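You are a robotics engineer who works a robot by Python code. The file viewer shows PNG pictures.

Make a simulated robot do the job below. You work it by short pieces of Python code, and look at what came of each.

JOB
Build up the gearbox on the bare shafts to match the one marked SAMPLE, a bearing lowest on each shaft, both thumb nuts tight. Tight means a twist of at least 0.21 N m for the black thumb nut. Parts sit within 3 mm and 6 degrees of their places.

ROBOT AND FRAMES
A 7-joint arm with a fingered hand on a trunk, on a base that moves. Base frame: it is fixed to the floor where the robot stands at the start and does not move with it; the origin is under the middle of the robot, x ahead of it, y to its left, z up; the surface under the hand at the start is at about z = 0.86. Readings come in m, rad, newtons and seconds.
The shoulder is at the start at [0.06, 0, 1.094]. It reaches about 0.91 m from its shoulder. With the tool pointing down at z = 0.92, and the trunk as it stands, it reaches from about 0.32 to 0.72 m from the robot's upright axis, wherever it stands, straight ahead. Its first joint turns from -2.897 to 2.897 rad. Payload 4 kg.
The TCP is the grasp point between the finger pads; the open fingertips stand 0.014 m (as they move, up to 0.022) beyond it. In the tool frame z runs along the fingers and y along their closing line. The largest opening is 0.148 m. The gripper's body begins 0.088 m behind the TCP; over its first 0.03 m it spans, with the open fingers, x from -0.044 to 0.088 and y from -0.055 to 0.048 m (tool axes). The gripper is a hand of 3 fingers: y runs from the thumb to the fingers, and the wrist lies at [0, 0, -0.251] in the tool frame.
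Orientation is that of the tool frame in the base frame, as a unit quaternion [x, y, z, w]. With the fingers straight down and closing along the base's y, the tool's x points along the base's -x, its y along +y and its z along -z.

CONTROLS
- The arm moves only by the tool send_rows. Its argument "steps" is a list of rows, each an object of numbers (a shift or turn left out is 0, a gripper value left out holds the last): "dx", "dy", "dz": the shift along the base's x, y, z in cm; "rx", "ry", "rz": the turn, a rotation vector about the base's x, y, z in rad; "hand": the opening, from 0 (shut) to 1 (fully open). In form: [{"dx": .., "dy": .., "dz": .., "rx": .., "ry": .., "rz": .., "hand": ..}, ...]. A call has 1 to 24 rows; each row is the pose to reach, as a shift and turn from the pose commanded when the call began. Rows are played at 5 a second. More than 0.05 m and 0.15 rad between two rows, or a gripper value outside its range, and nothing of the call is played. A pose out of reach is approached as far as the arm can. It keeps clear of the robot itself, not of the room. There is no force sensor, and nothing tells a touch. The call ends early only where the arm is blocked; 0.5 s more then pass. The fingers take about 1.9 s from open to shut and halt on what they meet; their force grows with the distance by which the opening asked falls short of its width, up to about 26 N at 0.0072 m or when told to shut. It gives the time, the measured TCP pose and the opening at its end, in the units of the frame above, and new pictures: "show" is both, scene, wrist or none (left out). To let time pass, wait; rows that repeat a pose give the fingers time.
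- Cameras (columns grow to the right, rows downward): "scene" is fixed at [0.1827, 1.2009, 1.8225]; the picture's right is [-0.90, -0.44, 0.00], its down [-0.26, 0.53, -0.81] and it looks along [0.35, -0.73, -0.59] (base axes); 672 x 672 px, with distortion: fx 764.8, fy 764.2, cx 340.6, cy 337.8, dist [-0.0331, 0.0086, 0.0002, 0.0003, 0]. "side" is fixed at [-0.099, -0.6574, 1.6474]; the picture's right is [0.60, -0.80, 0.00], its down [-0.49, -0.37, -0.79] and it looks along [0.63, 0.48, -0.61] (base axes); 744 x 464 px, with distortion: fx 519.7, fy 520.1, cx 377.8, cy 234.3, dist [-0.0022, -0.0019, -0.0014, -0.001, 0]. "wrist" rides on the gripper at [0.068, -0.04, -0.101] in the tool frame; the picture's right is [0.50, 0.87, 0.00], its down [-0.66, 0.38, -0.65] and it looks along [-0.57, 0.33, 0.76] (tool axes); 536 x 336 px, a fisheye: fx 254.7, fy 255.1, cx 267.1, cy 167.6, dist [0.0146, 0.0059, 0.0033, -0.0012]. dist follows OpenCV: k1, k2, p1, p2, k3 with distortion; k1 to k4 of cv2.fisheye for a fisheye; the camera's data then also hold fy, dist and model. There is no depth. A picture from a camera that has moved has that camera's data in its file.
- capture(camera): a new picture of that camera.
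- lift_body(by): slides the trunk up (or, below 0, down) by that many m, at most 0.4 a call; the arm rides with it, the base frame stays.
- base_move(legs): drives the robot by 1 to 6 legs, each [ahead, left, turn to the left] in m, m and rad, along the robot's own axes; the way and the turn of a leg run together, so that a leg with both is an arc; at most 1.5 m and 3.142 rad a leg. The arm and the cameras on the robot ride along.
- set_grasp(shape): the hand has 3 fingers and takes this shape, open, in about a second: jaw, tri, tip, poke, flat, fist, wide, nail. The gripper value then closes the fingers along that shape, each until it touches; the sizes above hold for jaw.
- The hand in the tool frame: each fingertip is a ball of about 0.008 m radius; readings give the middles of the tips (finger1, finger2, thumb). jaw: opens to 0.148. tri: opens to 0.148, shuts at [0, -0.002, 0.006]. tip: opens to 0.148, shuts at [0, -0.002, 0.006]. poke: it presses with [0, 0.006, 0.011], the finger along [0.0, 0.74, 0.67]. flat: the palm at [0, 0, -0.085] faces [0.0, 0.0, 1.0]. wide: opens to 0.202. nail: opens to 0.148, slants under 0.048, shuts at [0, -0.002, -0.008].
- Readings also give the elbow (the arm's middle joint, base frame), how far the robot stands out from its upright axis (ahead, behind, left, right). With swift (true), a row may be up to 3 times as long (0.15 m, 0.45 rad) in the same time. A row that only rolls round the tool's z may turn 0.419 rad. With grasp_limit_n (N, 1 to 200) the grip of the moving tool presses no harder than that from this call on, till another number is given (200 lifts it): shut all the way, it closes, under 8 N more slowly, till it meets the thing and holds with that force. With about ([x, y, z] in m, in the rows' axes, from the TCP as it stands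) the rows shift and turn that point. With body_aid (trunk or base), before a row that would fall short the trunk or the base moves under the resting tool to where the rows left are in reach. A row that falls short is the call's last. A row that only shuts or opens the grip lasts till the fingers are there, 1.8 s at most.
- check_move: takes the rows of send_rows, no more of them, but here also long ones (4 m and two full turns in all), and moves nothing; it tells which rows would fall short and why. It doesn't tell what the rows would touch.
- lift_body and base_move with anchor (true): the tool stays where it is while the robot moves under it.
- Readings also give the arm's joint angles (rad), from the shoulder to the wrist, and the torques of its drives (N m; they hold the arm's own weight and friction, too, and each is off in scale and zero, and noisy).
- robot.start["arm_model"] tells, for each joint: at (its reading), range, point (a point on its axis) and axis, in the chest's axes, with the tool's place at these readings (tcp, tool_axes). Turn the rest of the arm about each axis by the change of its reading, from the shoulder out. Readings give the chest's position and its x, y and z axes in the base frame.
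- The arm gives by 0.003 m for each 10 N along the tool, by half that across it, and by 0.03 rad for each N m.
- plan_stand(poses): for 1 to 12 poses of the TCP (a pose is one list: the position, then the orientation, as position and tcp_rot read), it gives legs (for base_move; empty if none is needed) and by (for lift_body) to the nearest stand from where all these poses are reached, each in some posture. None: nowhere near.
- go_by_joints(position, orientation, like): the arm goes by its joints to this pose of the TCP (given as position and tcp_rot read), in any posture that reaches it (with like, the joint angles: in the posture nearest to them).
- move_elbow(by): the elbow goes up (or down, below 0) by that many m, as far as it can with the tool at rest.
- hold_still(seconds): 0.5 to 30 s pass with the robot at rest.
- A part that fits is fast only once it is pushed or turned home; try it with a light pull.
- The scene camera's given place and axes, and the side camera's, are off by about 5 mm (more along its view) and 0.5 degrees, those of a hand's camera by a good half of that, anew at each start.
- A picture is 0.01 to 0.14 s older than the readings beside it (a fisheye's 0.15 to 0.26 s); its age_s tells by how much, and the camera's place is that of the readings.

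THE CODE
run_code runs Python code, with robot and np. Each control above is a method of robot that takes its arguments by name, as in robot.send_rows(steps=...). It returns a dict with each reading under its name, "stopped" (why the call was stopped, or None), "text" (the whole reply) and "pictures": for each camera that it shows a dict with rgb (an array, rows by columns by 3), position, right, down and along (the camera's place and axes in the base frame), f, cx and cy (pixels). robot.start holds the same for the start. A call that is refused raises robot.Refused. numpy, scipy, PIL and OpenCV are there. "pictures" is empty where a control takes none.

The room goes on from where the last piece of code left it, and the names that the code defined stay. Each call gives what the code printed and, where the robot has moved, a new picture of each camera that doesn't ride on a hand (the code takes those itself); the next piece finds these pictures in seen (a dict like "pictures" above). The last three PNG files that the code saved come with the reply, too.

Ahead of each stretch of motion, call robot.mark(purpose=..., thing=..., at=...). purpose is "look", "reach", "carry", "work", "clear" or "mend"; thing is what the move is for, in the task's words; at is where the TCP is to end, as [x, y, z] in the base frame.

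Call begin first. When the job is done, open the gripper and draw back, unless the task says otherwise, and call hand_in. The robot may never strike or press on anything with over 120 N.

Request:
begin()

```text
The code runs in /workdir/runs/start0.
t: 0.0
position: [0.3264, -0.1325, 1.2334]
tcp_rot: [-0.001, 1.0, 0.0, 0.001]
gripper_width: 0.1479
shape: jaw
fingertips: [[0.071, 0.0407, 0.0055], [-0.0712, 0.0415, 0.0055], [0.0002, -0.0822, 0.0067]]
joint angles: [0.483, -0.18, 0.019, 1.702, 0.003, 1.62, -2.035]
joint torques: [-0.24, -5.02, -0.08, -7.1, -0.11, 0.0, 0.06]
elbow: [0.0375, 0.0118, 1.4313]
trunk travel left (down, up): [-0.529, 0.061]
robot x, y, heading: [-0.0002, -0.0068, -0.005]
stands out: [0.409, 0.285, 0.322, 0.261]
chest position: [0.0002, -0.0, 1.0926]
chest axes: [[1.0, 0.0, 0.0], [0.0, 1.0, 0.0], [0.0, 0.0, 1.0]]
at 0 s; pictures: scene, side
```

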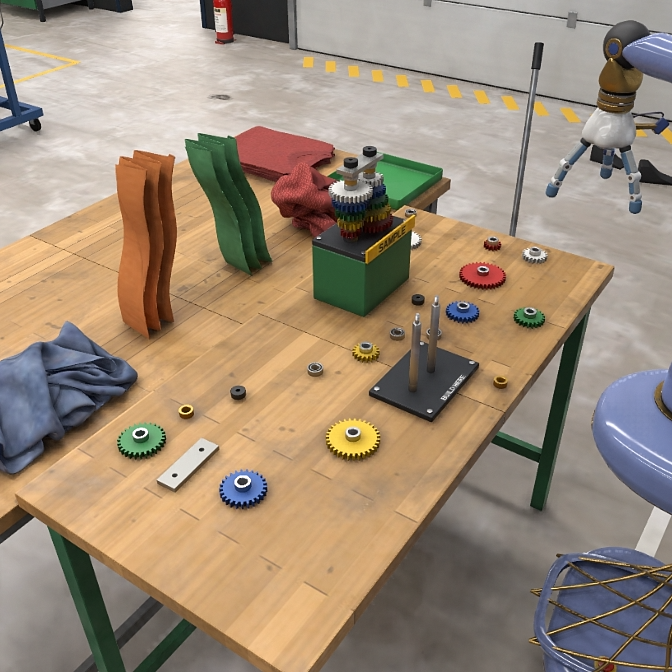

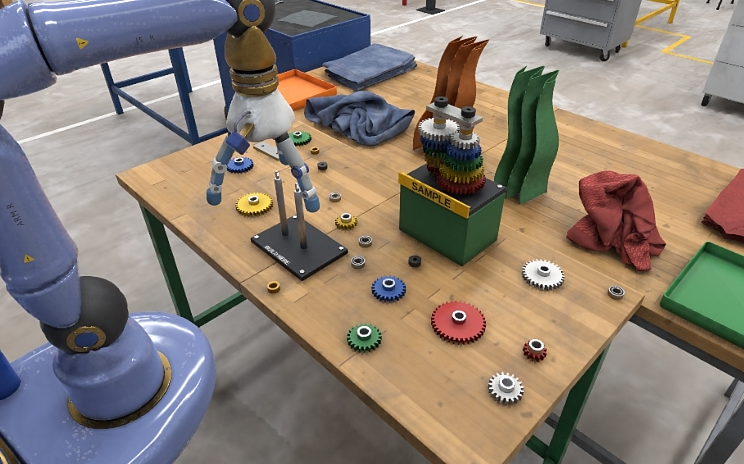

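```python
from PIL import Image
import cv2, json
print(robot.start.keys())
for k,v in robot.start.items():
    if k not in ('pictures',): print(k, v)
P=robot.start['pictures']
for k in P:
    print(k,{a:b for a,b in P[k].items() if a!='rgb'})
def crop(im,x0,y0,x1,y1,s,name):
    c=Image.fromarray(im[y0:y1,x0:x1]).resize((int((x1-x0)*s),int((y1-y0)*s)),Image.LANCZOS); c.save(name)
crop(P['scene']['rgb'],300,130,440,290,7,'a.png')
crop(P['side']['rgb'],390,85,520,235,7,'b.png')
w=robot.capture(camera='wrist')
print(w['text'])
Image.fromarray(w['pictures']['wrist']['rgb']).resize((1072,672),Image.LANCZOS).save('c.png')
```

```text
dict_keys(['stopped', 'text', 't', 'position', 'tcp_rot', 'gripper_width', 'shape', 'fingertips', 'joint angles', 'joint torques', 'elbow', 'trunk travel left (down, up)', 'robot x, y, heading', 'stands out', 'chest position', 'chest axes', 'pictures', 'arm_model'])
stopped None
text t: 0.0
position: [0.3264, -0.1325, 1.2334]
tcp_rot: [-0.001, 1.0, 0.0, 0.001]
gripper_width: 0.1479
shape: jaw
fingertips: [[0.071, 0.0407, 0.0055], [-0.0712, 0.0415, 0.0055], [0.0002, -0.0822, 0.0067]]
joint angles: [0.483, -0.18, 0.019, 1.702, 0.003, 1.62, -2.035]
joint torques: [-0.24, -5.02, -0.08, -7.1, -0.11, 0.0, 0.06]
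elbow: [0.0375, 0.0118, 1.4313]
trunk travel left (down, up): [-0.529, 0.061]
robot x, y, heading: [-0.0002, -0.0068, -0.005]
stands out: [0.409, 0.285, 0.322, 0.261]
chest position: [0.0002, -0.0, 1.0926]
chest axes: [[1.0, 0.0, 0.0], [0.0, 1.0, 0.0], [0.0, 0.0, 1.0]]
t 0.0
position [0.3264, -0.1325, 1.2334]
tcp_rot [-0.001, 1.0, 0.0, 0.001]
gripper_width 0.1479
shape jaw
fingertips [[0.071, 0.0407, 0.0055], [-0.0712, 0.0415, 0.0055], [0.0002, -0.0822, 0.0067]]
joint angles [0.483, -0.18, 0.019, 1.702, 0.003, 1.62, -2.035]
joint torques [-0.24, -5.02, -0.08, -7.1, -0.11, 0.0, 0.06]
elbow [0.0375, 0.0118, 1.4313]
trunk travel left (down, up) [-0.529, 0.061]
robot x, y, heading [-0.0002, -0.0068, -0.005]
stands out [0.409, 0.285, 0.322, 0.261]
chest position [0.0002, -0.0, 1.0926]
chest axes [[1.0, 0.0, 0.0], [0.0, 1.0, 0.0], [0.0, 0.0, 1.0]]
arm_model {'at': [0.48415, -0.17994, 0.0199, 1.701, 0.00349, 1.62036, -2.03523], 'range': [[-2.86234, 2.86234], [-1.46608, 2.05949], [-2.56563, 2.56563], [0.03491, 2.56563], [-2.86234, 2.86234], [-2.00713, 2.00713], [-3.00197, 3.00197]], 'point': [[0.06, 0.0, -0.1617], [0.06, -0.0001, 0.0002], [0.044, 0.0084, 0.0995], [0.0388, 0.0119, 0.3379], [0.1297, -0.0335, 0.3795], [0.3261, -0.1319, 0.3904], [0.3261, -0.1319, 0.3204]], 'axis': [[0.0, 0.0, -1.0], [0.4655, 0.885, 0.0], [-0.1583, 0.0832, 0.9839], [0.4481, 0.894, -0.0035], [0.893, -0.4474, 0.0495], [0.4479, 0.8941, 0.0], [0.0, 0.0, -1.0]], 'slides': [False, False, False, False, False, False, False], 'tcp': [0.3261, -0.1319, 0.1397], 'tool_axes': [[-1.0, 0.0, 0.0], [0.0, 1.0, 0.0], [0.0, 0.0, -1.0]]}
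scene {'position': array([0.1827, 1.2009, 1.8225]), 'right': array([-0.8994, -0.4371,  0.    ]), 'down': array([-0.2568,  0.5284, -0.8092]), 'along': array([ 0.3537, -0.7278, -0.5875]), 'f': 764.8, 'cx': 340.6, 'cy': 337.8, 'fy': 764.2, 'dist': array([-0.0331,  0.0086,  0.0002,  0.0003,  0.    ]), 'model': 'radial', 'age_s': 0.072}
wrist {'position': array([ 0.2553, -0.1703,  1.3354]), 'right': array([-4.993e-01,  8.664e-01,  2.000e-04]), 'down': array([0.6561, 0.378 , 0.6531]), 'along': array([ 0.5658,  0.3262, -0.7573]), 'f': 254.7, 'cx': 267.1, 'cy': 167.6, 'fy': 255.1, 'dist': array([ 0.0146,  0.0059,  0.0033, -0.0012]), 'model': 'fisheye', 'age_s': 0.182}
side {'position': array([-0.099 , -0.6574,  1.6474]), 'right': array([ 0.6036, -0.7973,  0.    ]), 'down': array([-0.4895, -0.3705, -0.7894]), 'along': array([ 0.6294,  0.4765, -0.6139]), 'f': 519.7, 'cx': 377.8, 'cy': 234.3, 'fy': 520.1, 'dist': array([-0.0022, -0.0019, -0.0014, -0.001 ,  0.    ]), 'model': 'radial', 'age_s': 0.056}
taken
at 0 s; pictures: a.png, b.png, c.png
```

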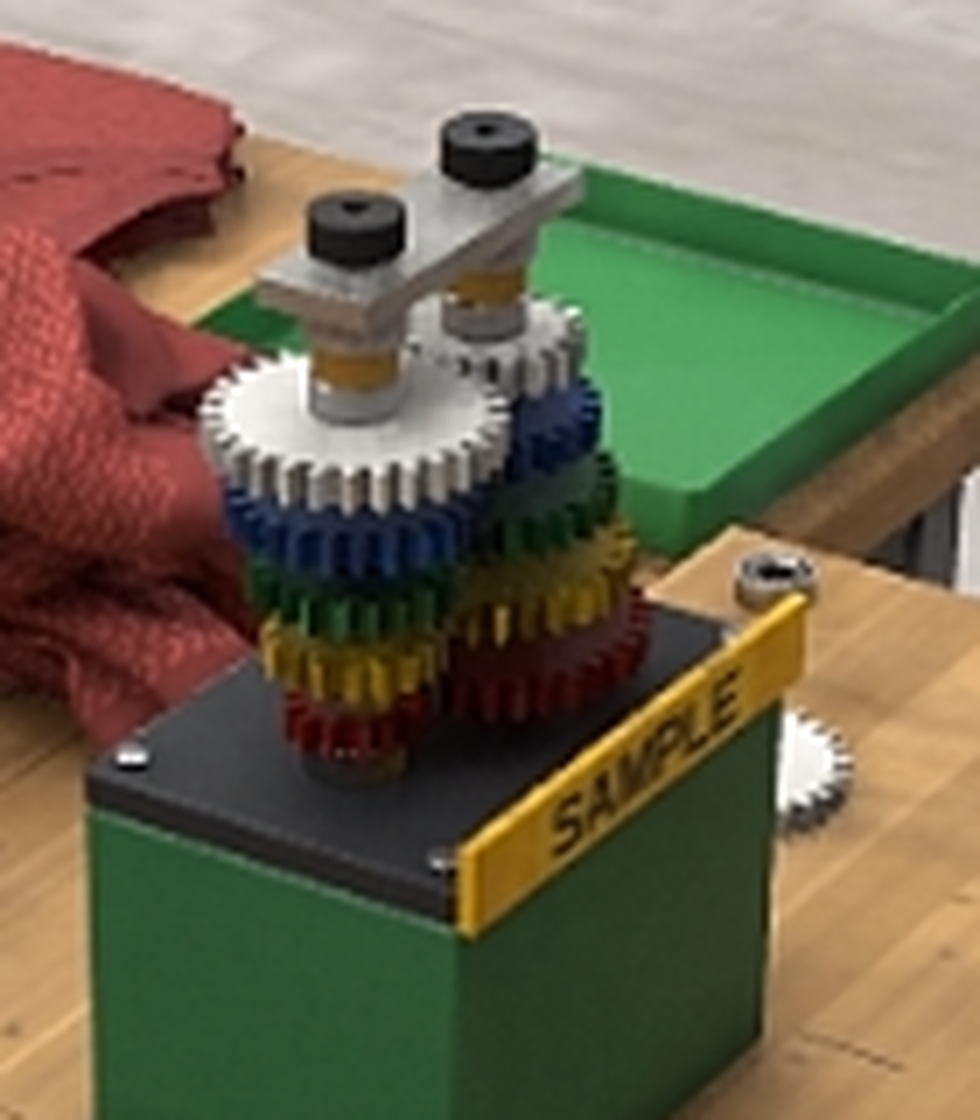

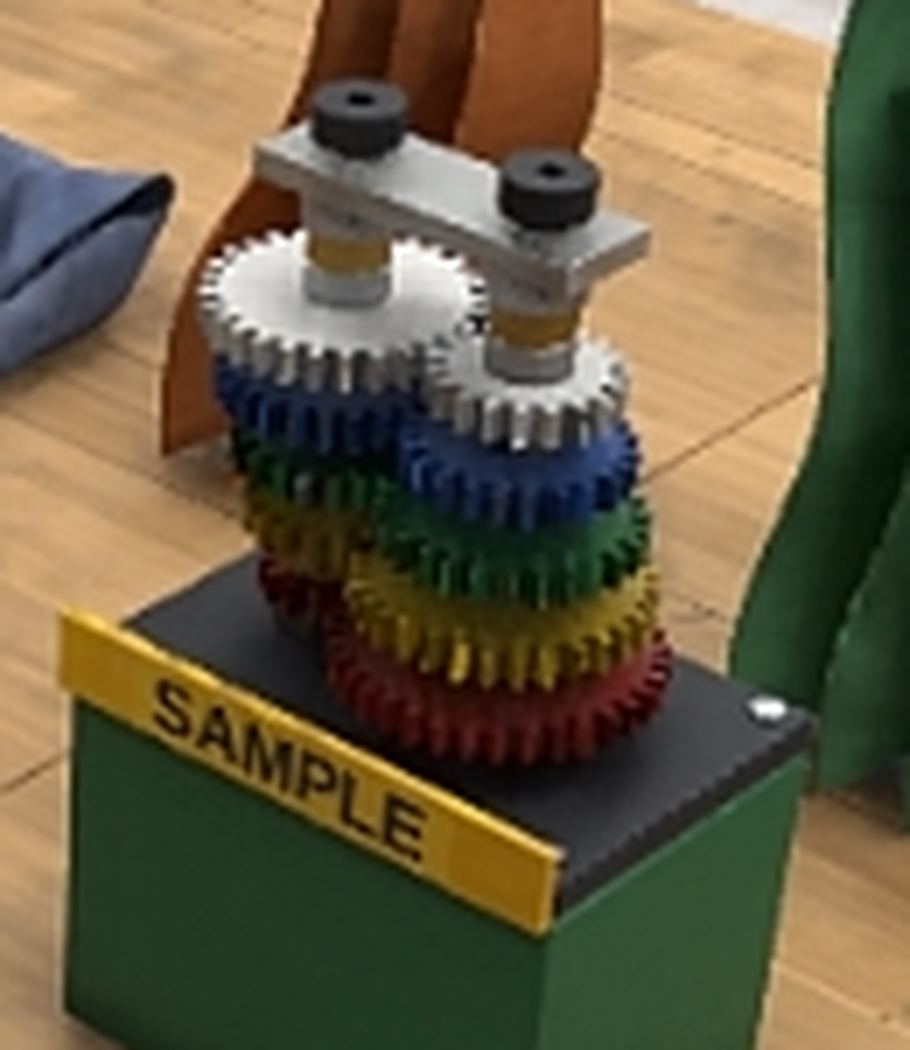

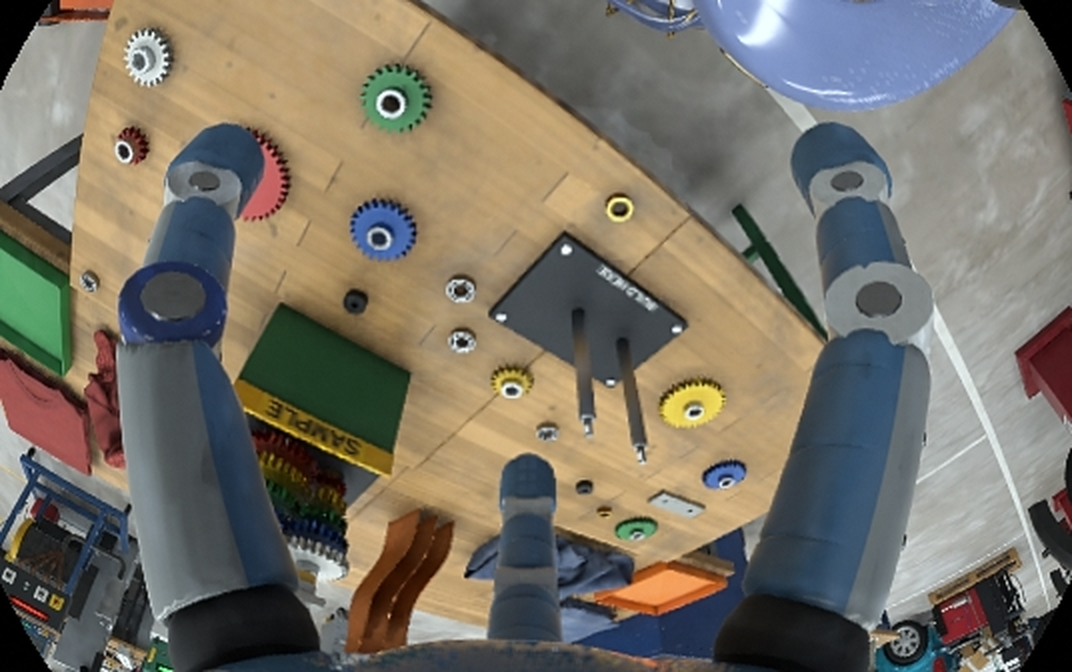

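```python
S0=P['scene']; D0=P['side']; W0=w['pictures']['wrist']
crop(S0['rgb'],340,200,570,430,5,'a.png')
crop(S0['rgb'],100,320,400,530,4,'b.png')
crop(D0['rgb'],210,120,450,320,5,'c.png')
```

```text
at 0 s; pictures: a.png, b.png, c.png
```

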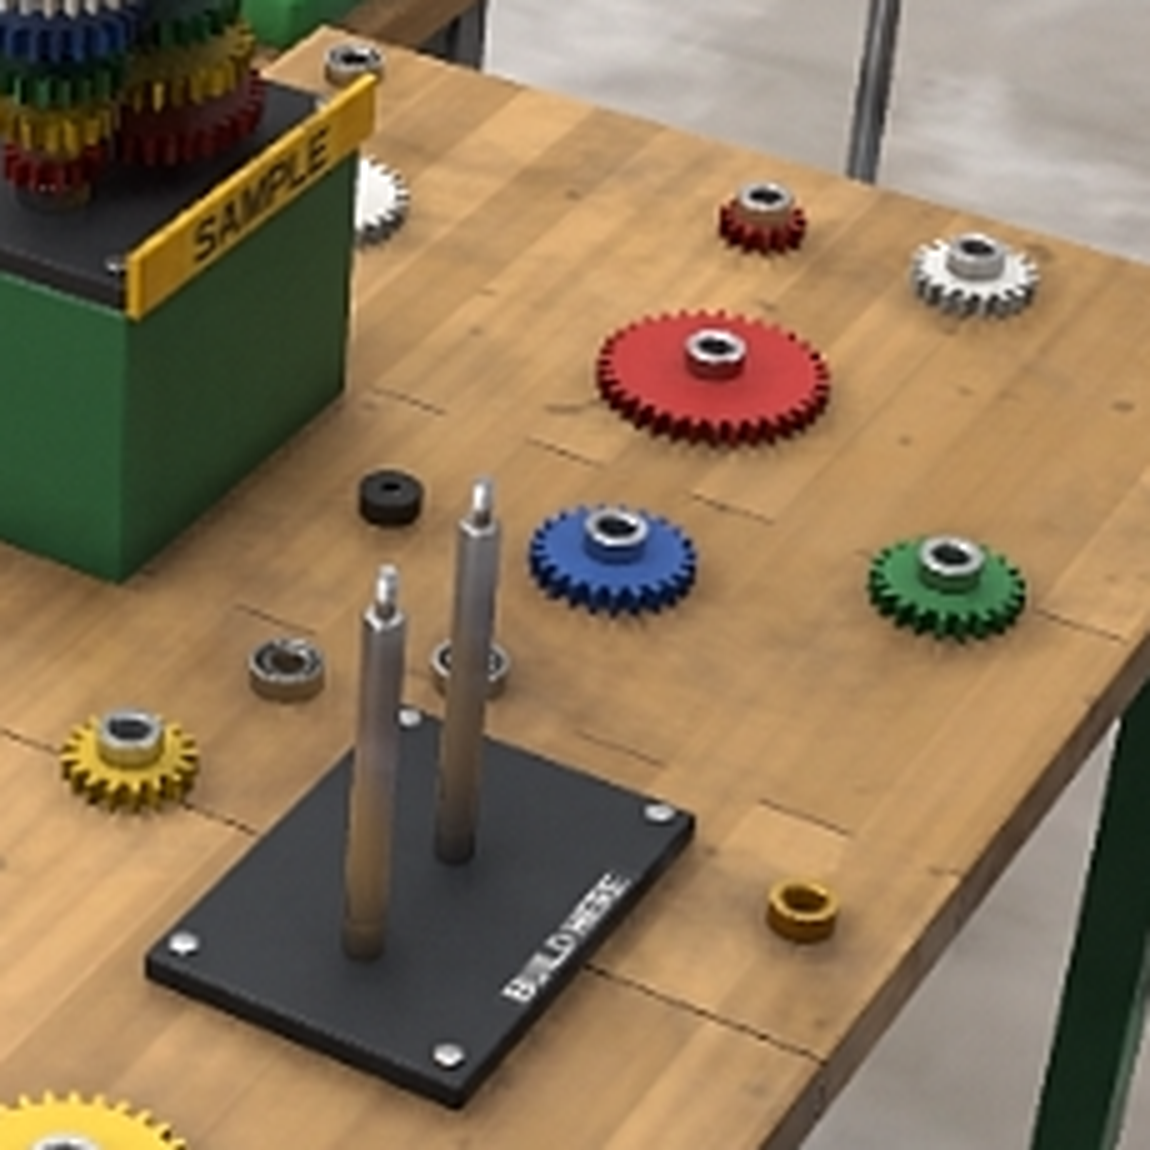

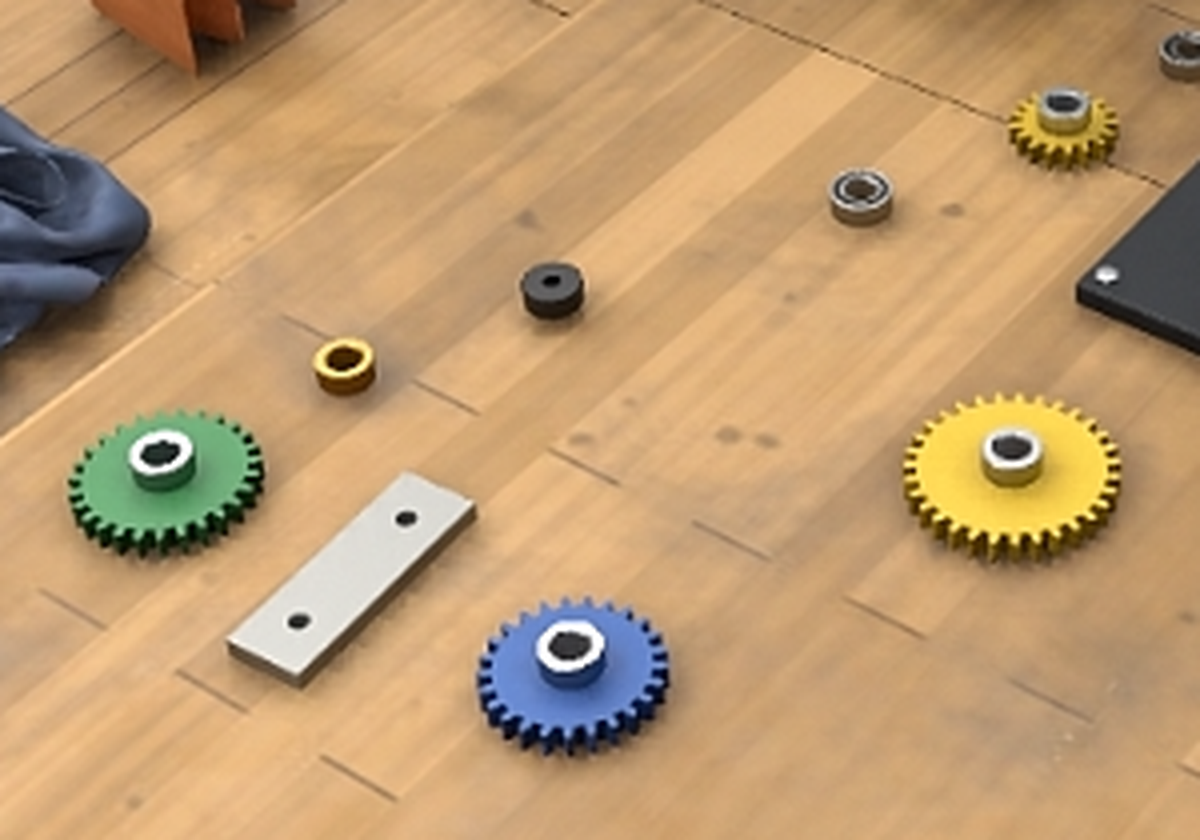

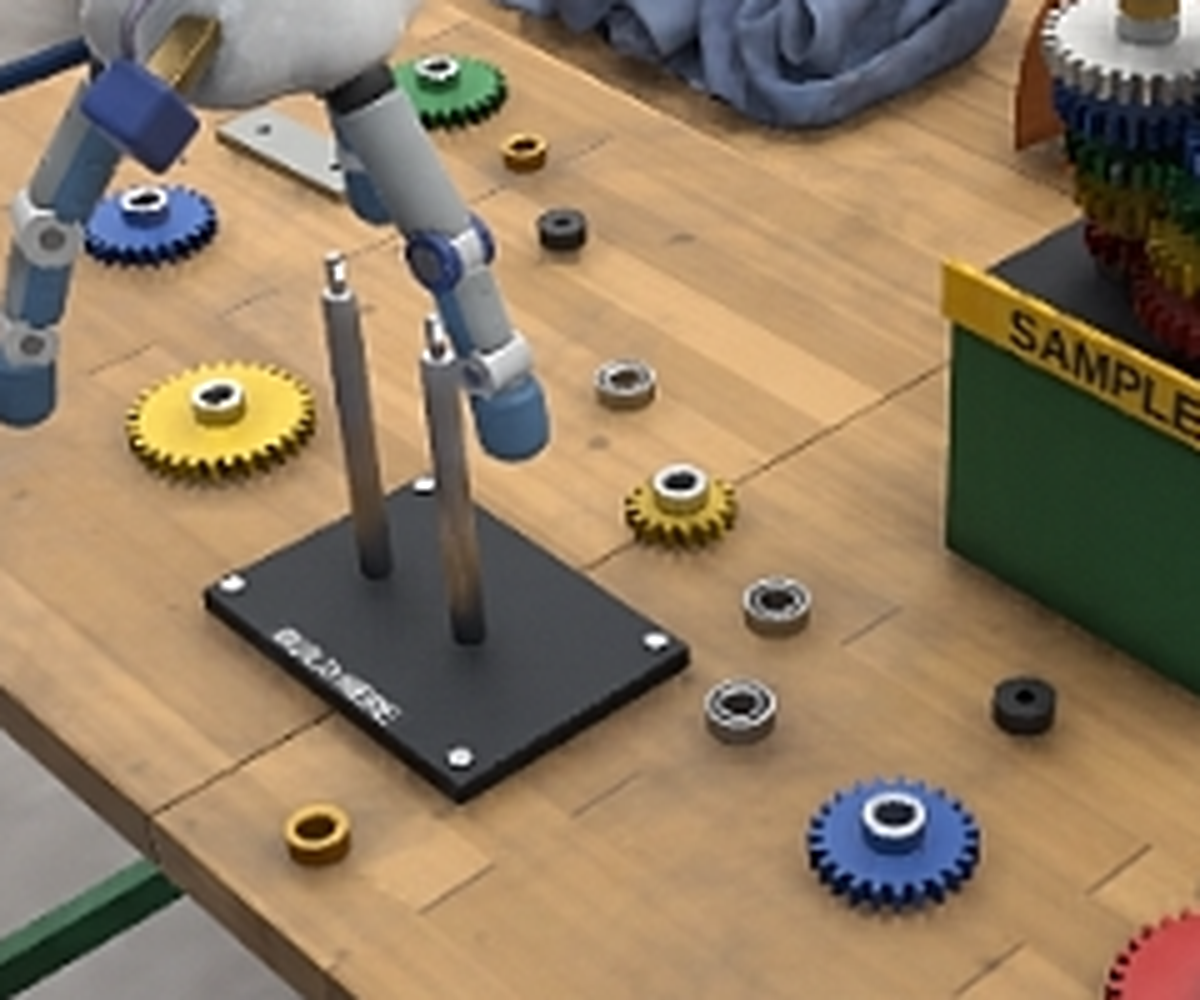

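```python
crop(D0['rgb'],330,240,640,420,4,'a.png')
crop(W0['rgb'],20,0,280,220,5,'b.png')
crop(W0['rgb'],220,80,400,290,6,'c.png')
```

```text
at 0 s; pictures: a.png, b.png, c.png
```

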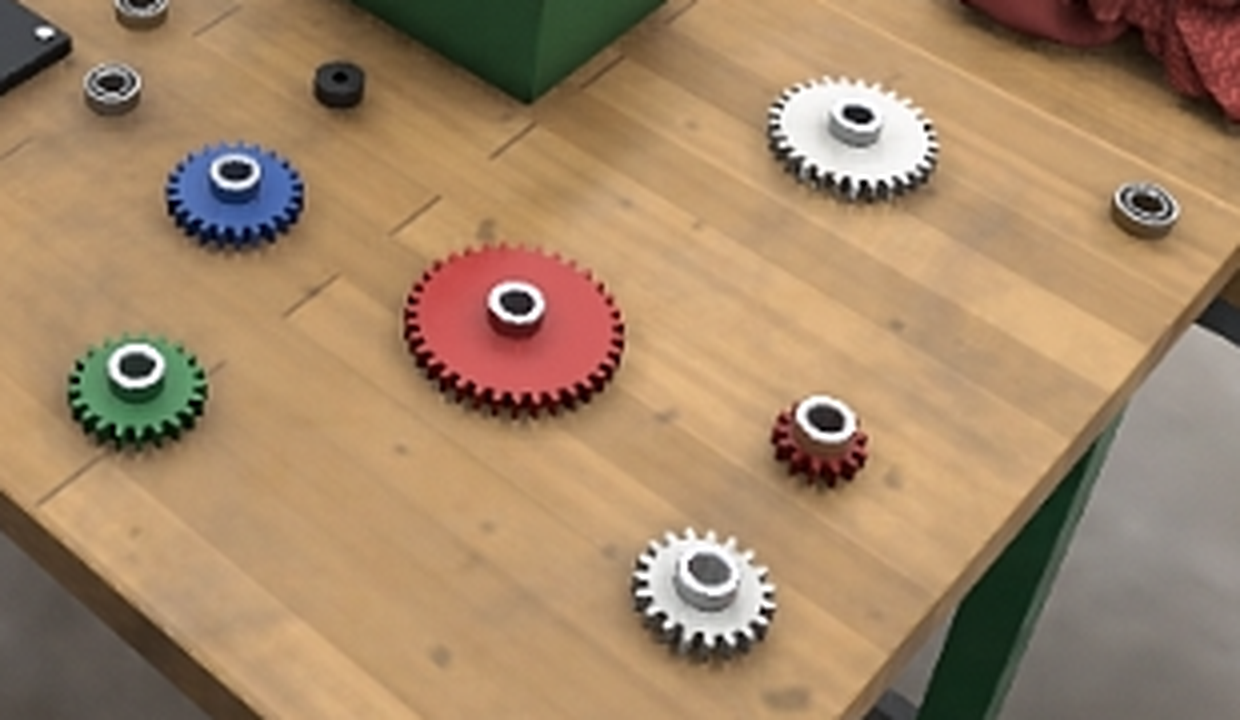

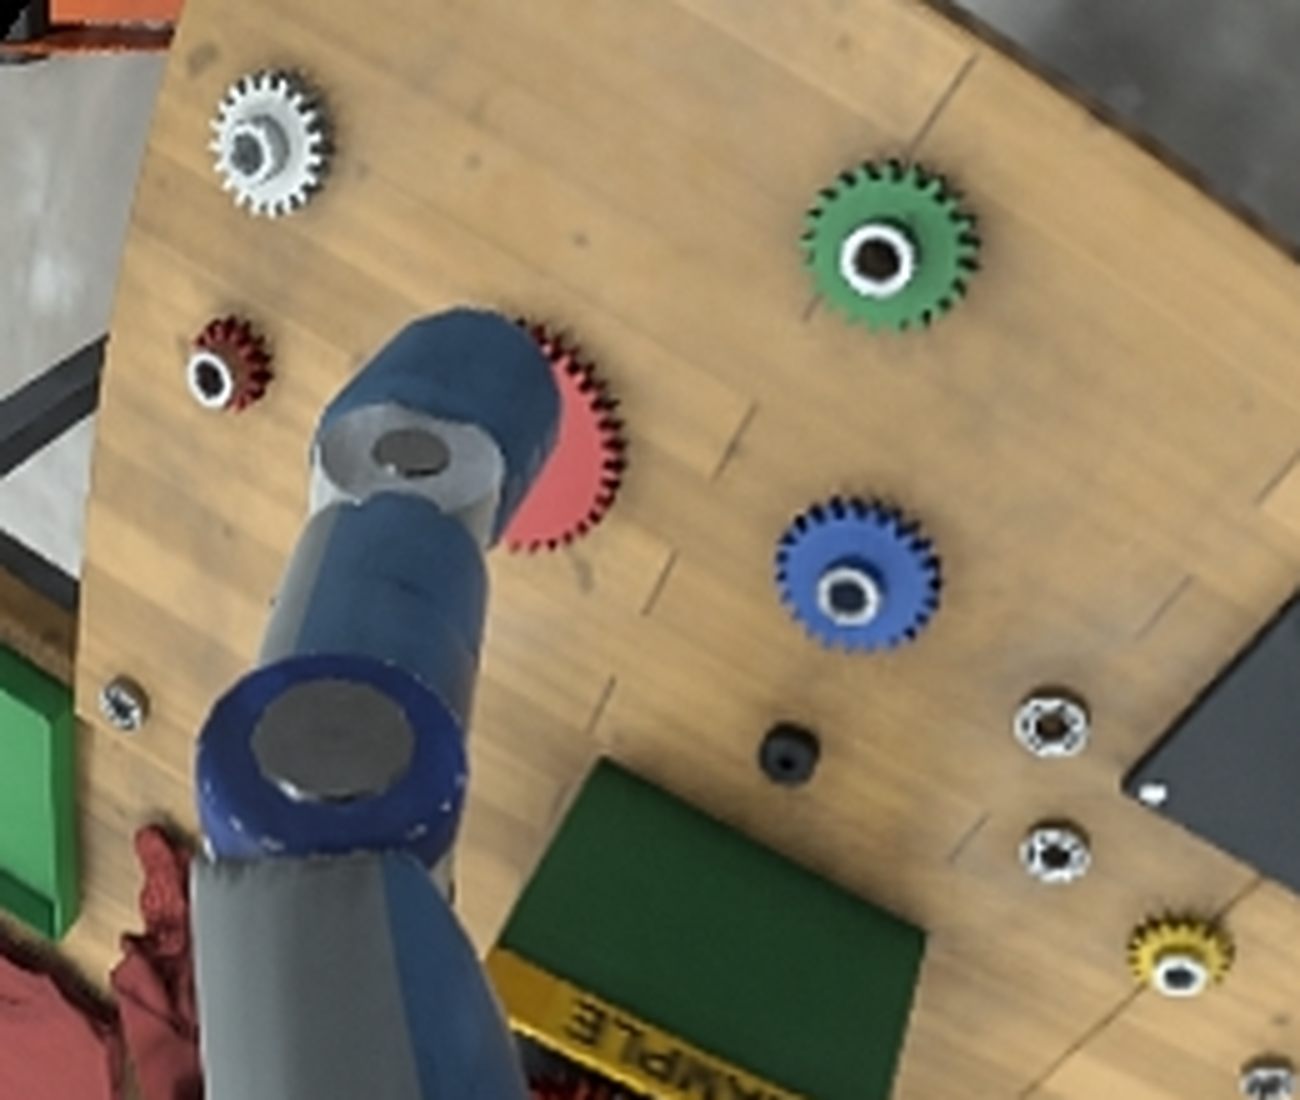

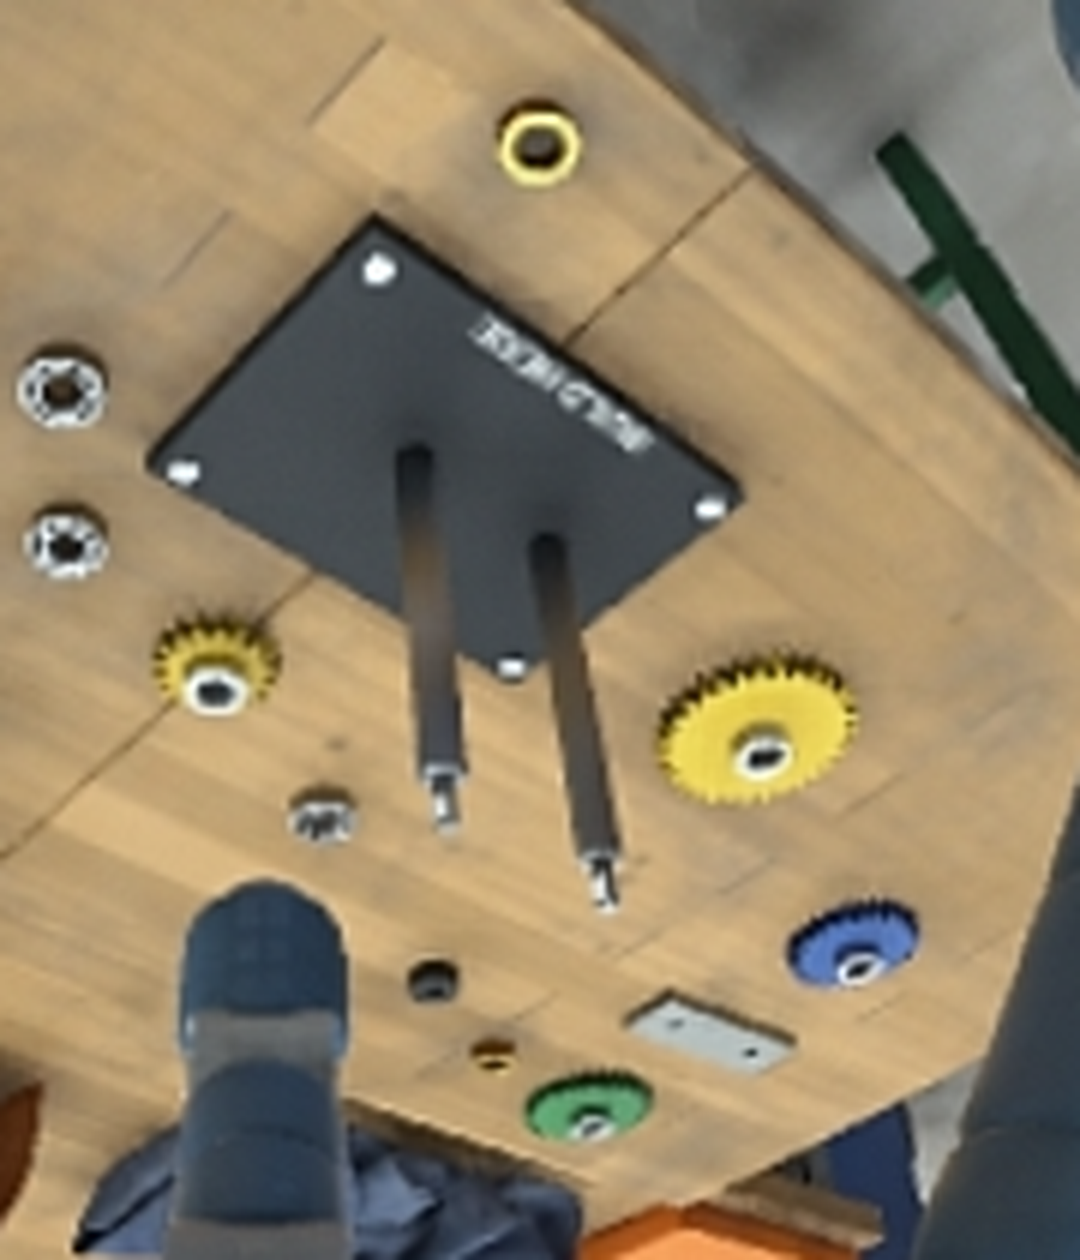

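```python
from scipy.spatial.transform import Rotation as Rot
from scipy.optimize import least_squares
np.set_printoptions(precision=4,suppress=True,linewidth=160)
def camof(p):
    R=np.stack([p['right'],p['down'],p['along']],1).astype(float)
    U,_,Vt=np.linalg.svd(R); R=U@Vt
    return dict(R=R,t=np.array(p['position'],float),fx=p['f'],fy=p['fy'],cx=p['cx'],cy=p['cy'],dist=np.array(p['dist'],float),model=p['model'])
def proj(c,X):
    X=np.atleast_2d(X); Y=(X-c['t'])@c['R']; d=c['dist']
    if c['model']=='fisheye':
        r=np.hypot(Y[:,0],Y[:,1])+1e-12; th=np.arctan2(r,Y[:,2])
        td=th*(1+d[0]*th**2+d[1]*th**4+d[2]*th**6+d[3]*th**8)
        x=Y[:,0]/r*td; y=Y[:,1]/r*td
    else:
        a=Y[:,0]/Y[:,2]; b=Y[:,1]/Y[:,2]; r2=a*a+b*b
        k=1+d[0]*r2+d[1]*r2**2+d[4]*r2**3
        x=a*k+2*d[2]*a*b+d[3]*(r2+2*a*a); y=b*k+d[2]*(r2+2*b*b)+2*d[3]*a*b
    return np.stack([c['fx']*x+c['cx'],c['fy']*y+c['cy']],1)
def ray(c,uv):
    uv=np.atleast_2d(np.array(uv,float)); x=(uv[:,0]-c['cx'])/c['fx']; y=(uv[:,1]-c['cy'])/c['fy']; d=c['dist']
    if c['model']=='fisheye':
        td=np.hypot(x,y)+1e-12; th=td.copy()
        for _ in range(12): th=td/(1+d[0]*th**2+d[1]*th**4+d[2]*th**6+d[3]*th**8)
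        v=np.stack([x/td*np.sin(th),y/td*np.sin(th),np.cos(th)],1)
    else:
        a=x.copy();b=y.copy()
        for _ in range(12):
            r2=a*a+b*b;k=1+d[0]*r2+d[1]*r2**2+d[4]*r2**3
            a=(x-2*d[2]*a*b-d[3]*(r2+2*a*a))/k; b=(y-d[2]*(r2+2*b*b)-2*d[3]*a*b)/k
        v=np.stack([a,b,np.ones_like(a)],1); v/=np.linalg.norm(v,axis=1)[:,None]
    return v@c['R'].T
def onz(c,uv,z):
    v=ray(c,uv); return c['t']+v*((z-c['t'][2])/v[:,2])[:,None]
def pert(c,p):
    c=dict(c); c['t']=c['t']+c['R']@p[:3]; c['R']=c['R']@Rot.from_rotvec(p[3:6]).as_matrix(); return c
def cv(x0,y0,s,d): return {k:np.array([x0+v[0]/s-0.5,y0+v[1]/s-0.5]) for k,v in d.items()}
oS={**cv(340,200,5,dict(redS=(765,197),whiteS=(977,248),redB=(715,347),blueS=(617,525),greenS=(950,555),nutA=(391,487),brg4=(353,59),brg1=(286,659),yelS=(131,728),bush1=(802,902),tipR=(484,482),tipL=(387,568),sFR=(409,716),sNR=(659,811),sFL=(183,942),sNL=(449,1054))),
    **cv(100,320,4,dict(greenB=(161,453),bush2=(345,358),nutB=(552,281),brg3=(861,189),yelB=(1012,447),blueB=(571,645),hR=(405,518),hL=(298,621))),
    **cv(300,130,7,dict(smpL=(355,207),smpR=(488,130)))}
oD={**cv(210,120,5,dict(greenB=(437,68),bush2=(525,146),nutB=(562,221),blueB=(144,200),yelB=(218,396),brg3=(626,377),yelS=(680,482),brg1=(776,598),brg2=(740,703),nutA=(1025,696),blueS=(894,814),bush1=(317,825),sFL=(425,485),sNL=(231,583),sFR=(655,640),sNR=(459,757),tipL=(335,257),tipR=(433,317),hL=(264,130))),
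    **cv(330,240,4,dict(whiteB=(855,115),brg4=(1146,203),redB=(516,302),redS=(826,418),whiteS=(707,570),greenS=(136,366))),
    **cv(390,85,7,dict(smpL=(360,99),smpR=(549,171)))}
oW={**cv(20,0,5,dict(whiteS=(246,152),redS=(210,379),greenS=(877,259),blueS=(848,595),nutA=(787,762),brg2=(1051,725),brg1=(1055,856),yelS=(1178,975),brg4=(120,707))),
    **cv(220,80,6,dict(bush1=(539,146),sNR=(379,268),sFR=(183,471),sNL=(709,509),sFL=(511,666),yelB=(762,756),blueB=(856,969),greenB=(591,1126),bush2=(493,1060),nutB=(433,985),brg3=(322,823),tipR=(447,825),tipL=(606,905),hR=(676,1023),hL=(751,1052)))}
C0=[camof(S0),camof(D0),camof(W0)]; O=[oS,oD,oW]
names=[k for k in sorted(set(oS)|set(oD)|set(oW)) if sum(k in o for o in O)>1]
def tri(cs,uvs):
    A=np.zeros((3,3));b=np.zeros(3)
    for c,uv in zip(cs,uvs):
        v=ray(c,uv)[0];M=np.eye(3)-np.outer(v,v);A+=M;b+=M@c['t']
    return np.linalg.solve(A,b)
X0=np.array([tri([c for c,o in zip(C0,O) if k in o],[o[k] for o in O if k in o]) for k in names])
gears=['redS','redB','yelS','yelB','greenS','greenB','blueS','blueB','whiteS']
def res(x):
    cs=[pert(c,x[6*i:6*i+6]) for i,c in enumerate(C0)]; X=x[18:].reshape(-1,3); r=[]
    for c,o in zip(cs,O):
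        ks=[i for i,k in enumerate(names) if k in o]
        r.append(((proj(c,X[ks])-np.array([o[names[i]] for i in ks]))/0.3).ravel())
    sg=np.array([.004,.004,.007,.006,.006,.006]*2+[.002,.002,.003,.004,.004,.004])
    r.append(x[:18]/sg)
    for grp in (gears,['brg1','brg2','brg3','brg4'],['sFL','sFR','sNL','sNR']):
        z=X[[names.index(k) for k in grp],2]; r.append((z-z.mean())/0.0003)
    return np.concatenate(r)
sol=least_squares(res,np.r_[np.zeros(18),X0.ravel()],x_scale=0.001)
print(sol.cost,len(sol.fun),sol.x[:18].reshape(3,6))
PT={k:v for k,v in zip(names,sol.x[18:].reshape(-1,3))}
CS,CD,CW=[pert(c,sol.x[6*i:6*i+6]) for i,c in enumerate(C0)]
for k in names: print(k,PT[k],[np.round(proj(c,PT[k])[0]-o[k],1) for c,o in zip((CS,CD,CW),O) if k in o])
PT['whiteB']=onz(CD,oD['whiteB'],PT['redB'][2])[0];print(PT['whiteB'])
```

```text
20.132459316686433 187 [[-0.0013  0.0008  0.0034 -0.0009 -0.0023  0.0012]
 [-0.0009 -0.0002 -0.003  -0.0002 -0.0008  0.0024]
 [-0.0001  0.     -0.0004 -0.0068 -0.0007 -0.0037]]
blueB [0.7202 0.4782 0.8853] [array([-0.1, -0.1]), array([0.1, 0.1]), array([ 0.3, -0.4])]
blueS [ 0.5609 -0.1833  0.8854] [array([-0.1,  0.3]), array([-0. ,  0.1]), array([-0.2, -0. ])]
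brg1 [ 0.6593 -0.0416  0.8737] [array([0. , 0.1]), array([ 0.1, -0. ]), array([-0.,  0.])]
brg2 [ 0.5883 -0.0763  0.8736] [array([0. , 0.1]), array([0. , 0.1])]
brg3 [0.7607 0.1417 0.8736] [array([-0.2, -0.2]), array([-0.1,  0.1]), array([ 0.1, -0.3])]
brg4 [ 0.8432 -0.5796  0.8735] [array([ 0.1, -0.1]), array([-0., -0.]), array([-0.1,  0.1])]
bush1 [0.4152 0.0198 0.8727] [array([-0. , -0.1]), array([-0.2,  0.4]), array([-0. ,  0.3])]
bush2 [0.9185 0.36   0.873 ] [array([-0.,  0.]), array([-0.1,  0.1]), array([-0.1,  0.2])]
greenB [0.9457 0.4595 0.8852] [array([ 0., -0.]), array([-0. , -0.1]), array([-0. ,  0.1])]
greenS [ 0.4219 -0.2257  0.8852] [array([0.2, 0.1]), array([ 0. , -0.1]), array([-0. ,  0.1])]
hL [0.8389 0.507  0.8719] [array([0., 0.]), array([-0. , -0.2]), array([-0.1, -0.1])]
hR [0.8328 0.436  0.8725] [array([0.1, 0.1]), array([-0.2,  0.3])]
nutA [ 0.6662 -0.18    0.8784] [array([-0.1, -0. ]), array([-0.1, -0.1]), array([-0.1, -0.1])]
nutB [0.8582 0.2741 0.8772] [array([0., 0.]), array([0.1, 0.4]), array([0.1, 0.5])]
redB [ 0.5686 -0.3514  0.8853] [array([-0., -0.]), array([-0.,  0.])]
redS [ 0.5912 -0.5055  0.8852] [array([-0.2, -0.2]), array([-0.2,  0.1]), array([-0.2, -0.1])]
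sFL [0.6208 0.1539 0.8784] [array([ 0.1, -0.1]), array([ 0.1, -0.2]), array([0.2, 0. ])]
sFR [ 0.5956 -0.02    0.8786] [array([-0.1,  0. ]), array([0.2, 0. ]), array([ 0.1, -0.1])]
sNL [0.5061 0.171  0.8785] [array([-0.1, -0. ]), array([0.2, 0. ]), array([ 0.3, -0.2])]
sNR [ 0.4813 -0.0033  0.8785] [array([0.2, 0.2]), array([ 0.2, -0.1]), array([-0. ,  0.2])]
smpL [ 0.814  -0.1329  1.199 ] [array([0. , 0.1]), array([ 0. , -0.1])]
smpR [ 0.8035 -0.2039  1.1986] [array([0., 0.]), array([ 0., -0.])]
tipL [0.5587 0.1251 1.0521] [array([0.1, 0.2]), array([-0.1, -0.3]), array([-0.3, -0.1])]
tipR [0.5483 0.055  1.0516] [array([-0.2, -0.2]), array([-0.2,  0. ]), array([ 0. , -0.2])]
whiteS [ 0.4801 -0.4993  0.8853] [array([0.1, 0.1]), array([ 0.2, -0.1]), array([ 0.2, -0. ])]
yelB [0.6066 0.2903 0.8852] [array([ 0.1, -0. ]), array([-0. , -0.3]), array([-0.1, -0. ])]
yelS [0.6924 0.0456 0.8853] [array([-0. , -0.1]), array([0., 0.]), array([ 0.1, -0. ])]
[ 0.803  -0.4303  0.8853]
at 0 s; pictures: none, as the robot has not moved
```

```python
def T2(a,b,ca=None,cb=None):
    ca=ca or CS; cb=cb or CD
    X=tri([ca,cb],[a,b]); return X,np.round(proj(ca,X)[0]-a,1),np.round(proj(cb,X)[0]-b,1)
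f=lambda x0,y0,s,X,Y: np.array([x0+X/s-.5,y0+Y/s-.5])
# table marks
print('knot',T2(f(100,320,4,953,210),f(210,120,5,598,442)))
print('knot2',T2(f(100,320,4,526,219),f(210,120,5,682,238)))
print('seam edge',T2(f(340,200,5,823,1060),f(210,120,5,153,817)))
print('knot3',T2(f(340,200,5,1123,406),f(330,240,4,441,656)))
print('box corner',T2(f(340,200,5,121,582),f(210,120,5,947,545)))
print('box corner2',T2(f(340,200,5,345,388),f(330,240,4,530,103)))
print('plate corner top NR',T2(f(340,200,5,693,818),f(210,120,5,459,786)))
print('plate corner top NL',T2(f(340,200,5,458,1090),f(210,120,5,206,590)))
print('shaft foot L',T2(f(340,200,5,363,948),f(210,120,5,375,569)))
print('shaft shoulder L',T2(f(340,200,5,384,616),f(210,120,5,339,292)))
for n,uv in dict(NL=(306,680),FL=(16,497),NR=(613,266),FR=(405,205),e1=(504,412),e2=(313,669)).items(): print(n,onz(CS,uv,0.862))
for n,uv in dict(NL=(117,176),FR=(645,294),e1=(240,283),e2=(424,455),e3=(520,440)).items(): print(n,onz(CD,uv,0.862))
Image.fromarray(S0['rgb']).resize((1344,1344),Image.LANCZOS).save('a.png')
Image.fromarray(D0['rgb']).resize((1488,928),Image.LANCZOS).save('b.png')
```

```text
knot (array([0.7177, 0.1245, 0.8624]), array([-0., -0.]), array([-0.,  0.]))
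knot2 (array([0.9064, 0.2241, 0.8622]), array([0.1, 0.1]), array([ 0. , -0.1]))
seam edge (array([0.3842, 0.0927, 0.8603]), array([-0.1, -0.1]), array([-0.1,  0.1]))
knot3 (array([ 0.3868, -0.4218,  0.8623]), array([-0.1, -0. ]), array([-0.1,  0.1]))
box corner (array([ 0.7524, -0.0763,  0.8647]), array([-0., -0.]), array([-0.,  0.]))
box corner2 (array([ 0.7247, -0.2718,  0.865 ]), array([-0.1, -0.2]), array([-0.1,  0.2]))
plate corner top NR (array([ 0.4703, -0.0122,  0.8734]), array([-0.2, -0.2]), array([-0.2,  0.2]))
plate corner top NL (array([0.4982, 0.1823, 0.8735]), array([-0.2, -0.2]), array([-0.2,  0.2]))
shaft foot L (array([0.5575, 0.126 , 0.8767]), array([0.1, 0.2]), array([ 0.1, -0.1]))
shaft shoulder L (array([0.5588, 0.1259, 1.0324]), array([-0.1, -0.2]), array([-0.1,  0.1]))
NL [[0.4675 0.7291 0.862 ]]
FL [[1.0531 0.658  0.862 ]]
NR [[ 0.2936 -0.5435  0.862 ]]
FR [[ 0.8787 -0.6307  0.862 ]]
e1 [[0.3833 0.0963 0.862 ]]
e2 [[0.4665 0.7111 0.862 ]]
NL [[0.471  0.7199 0.862 ]]
FR [[ 0.8828 -0.6321  0.862 ]]
e1 [[0.3831 0.0911 0.862 ]]
e2 [[ 0.2913 -0.4516  0.862 ]]
e3 [[ 0.4074 -0.5631  0.862 ]]
at 0 s; pictures: a.png, b.png
```

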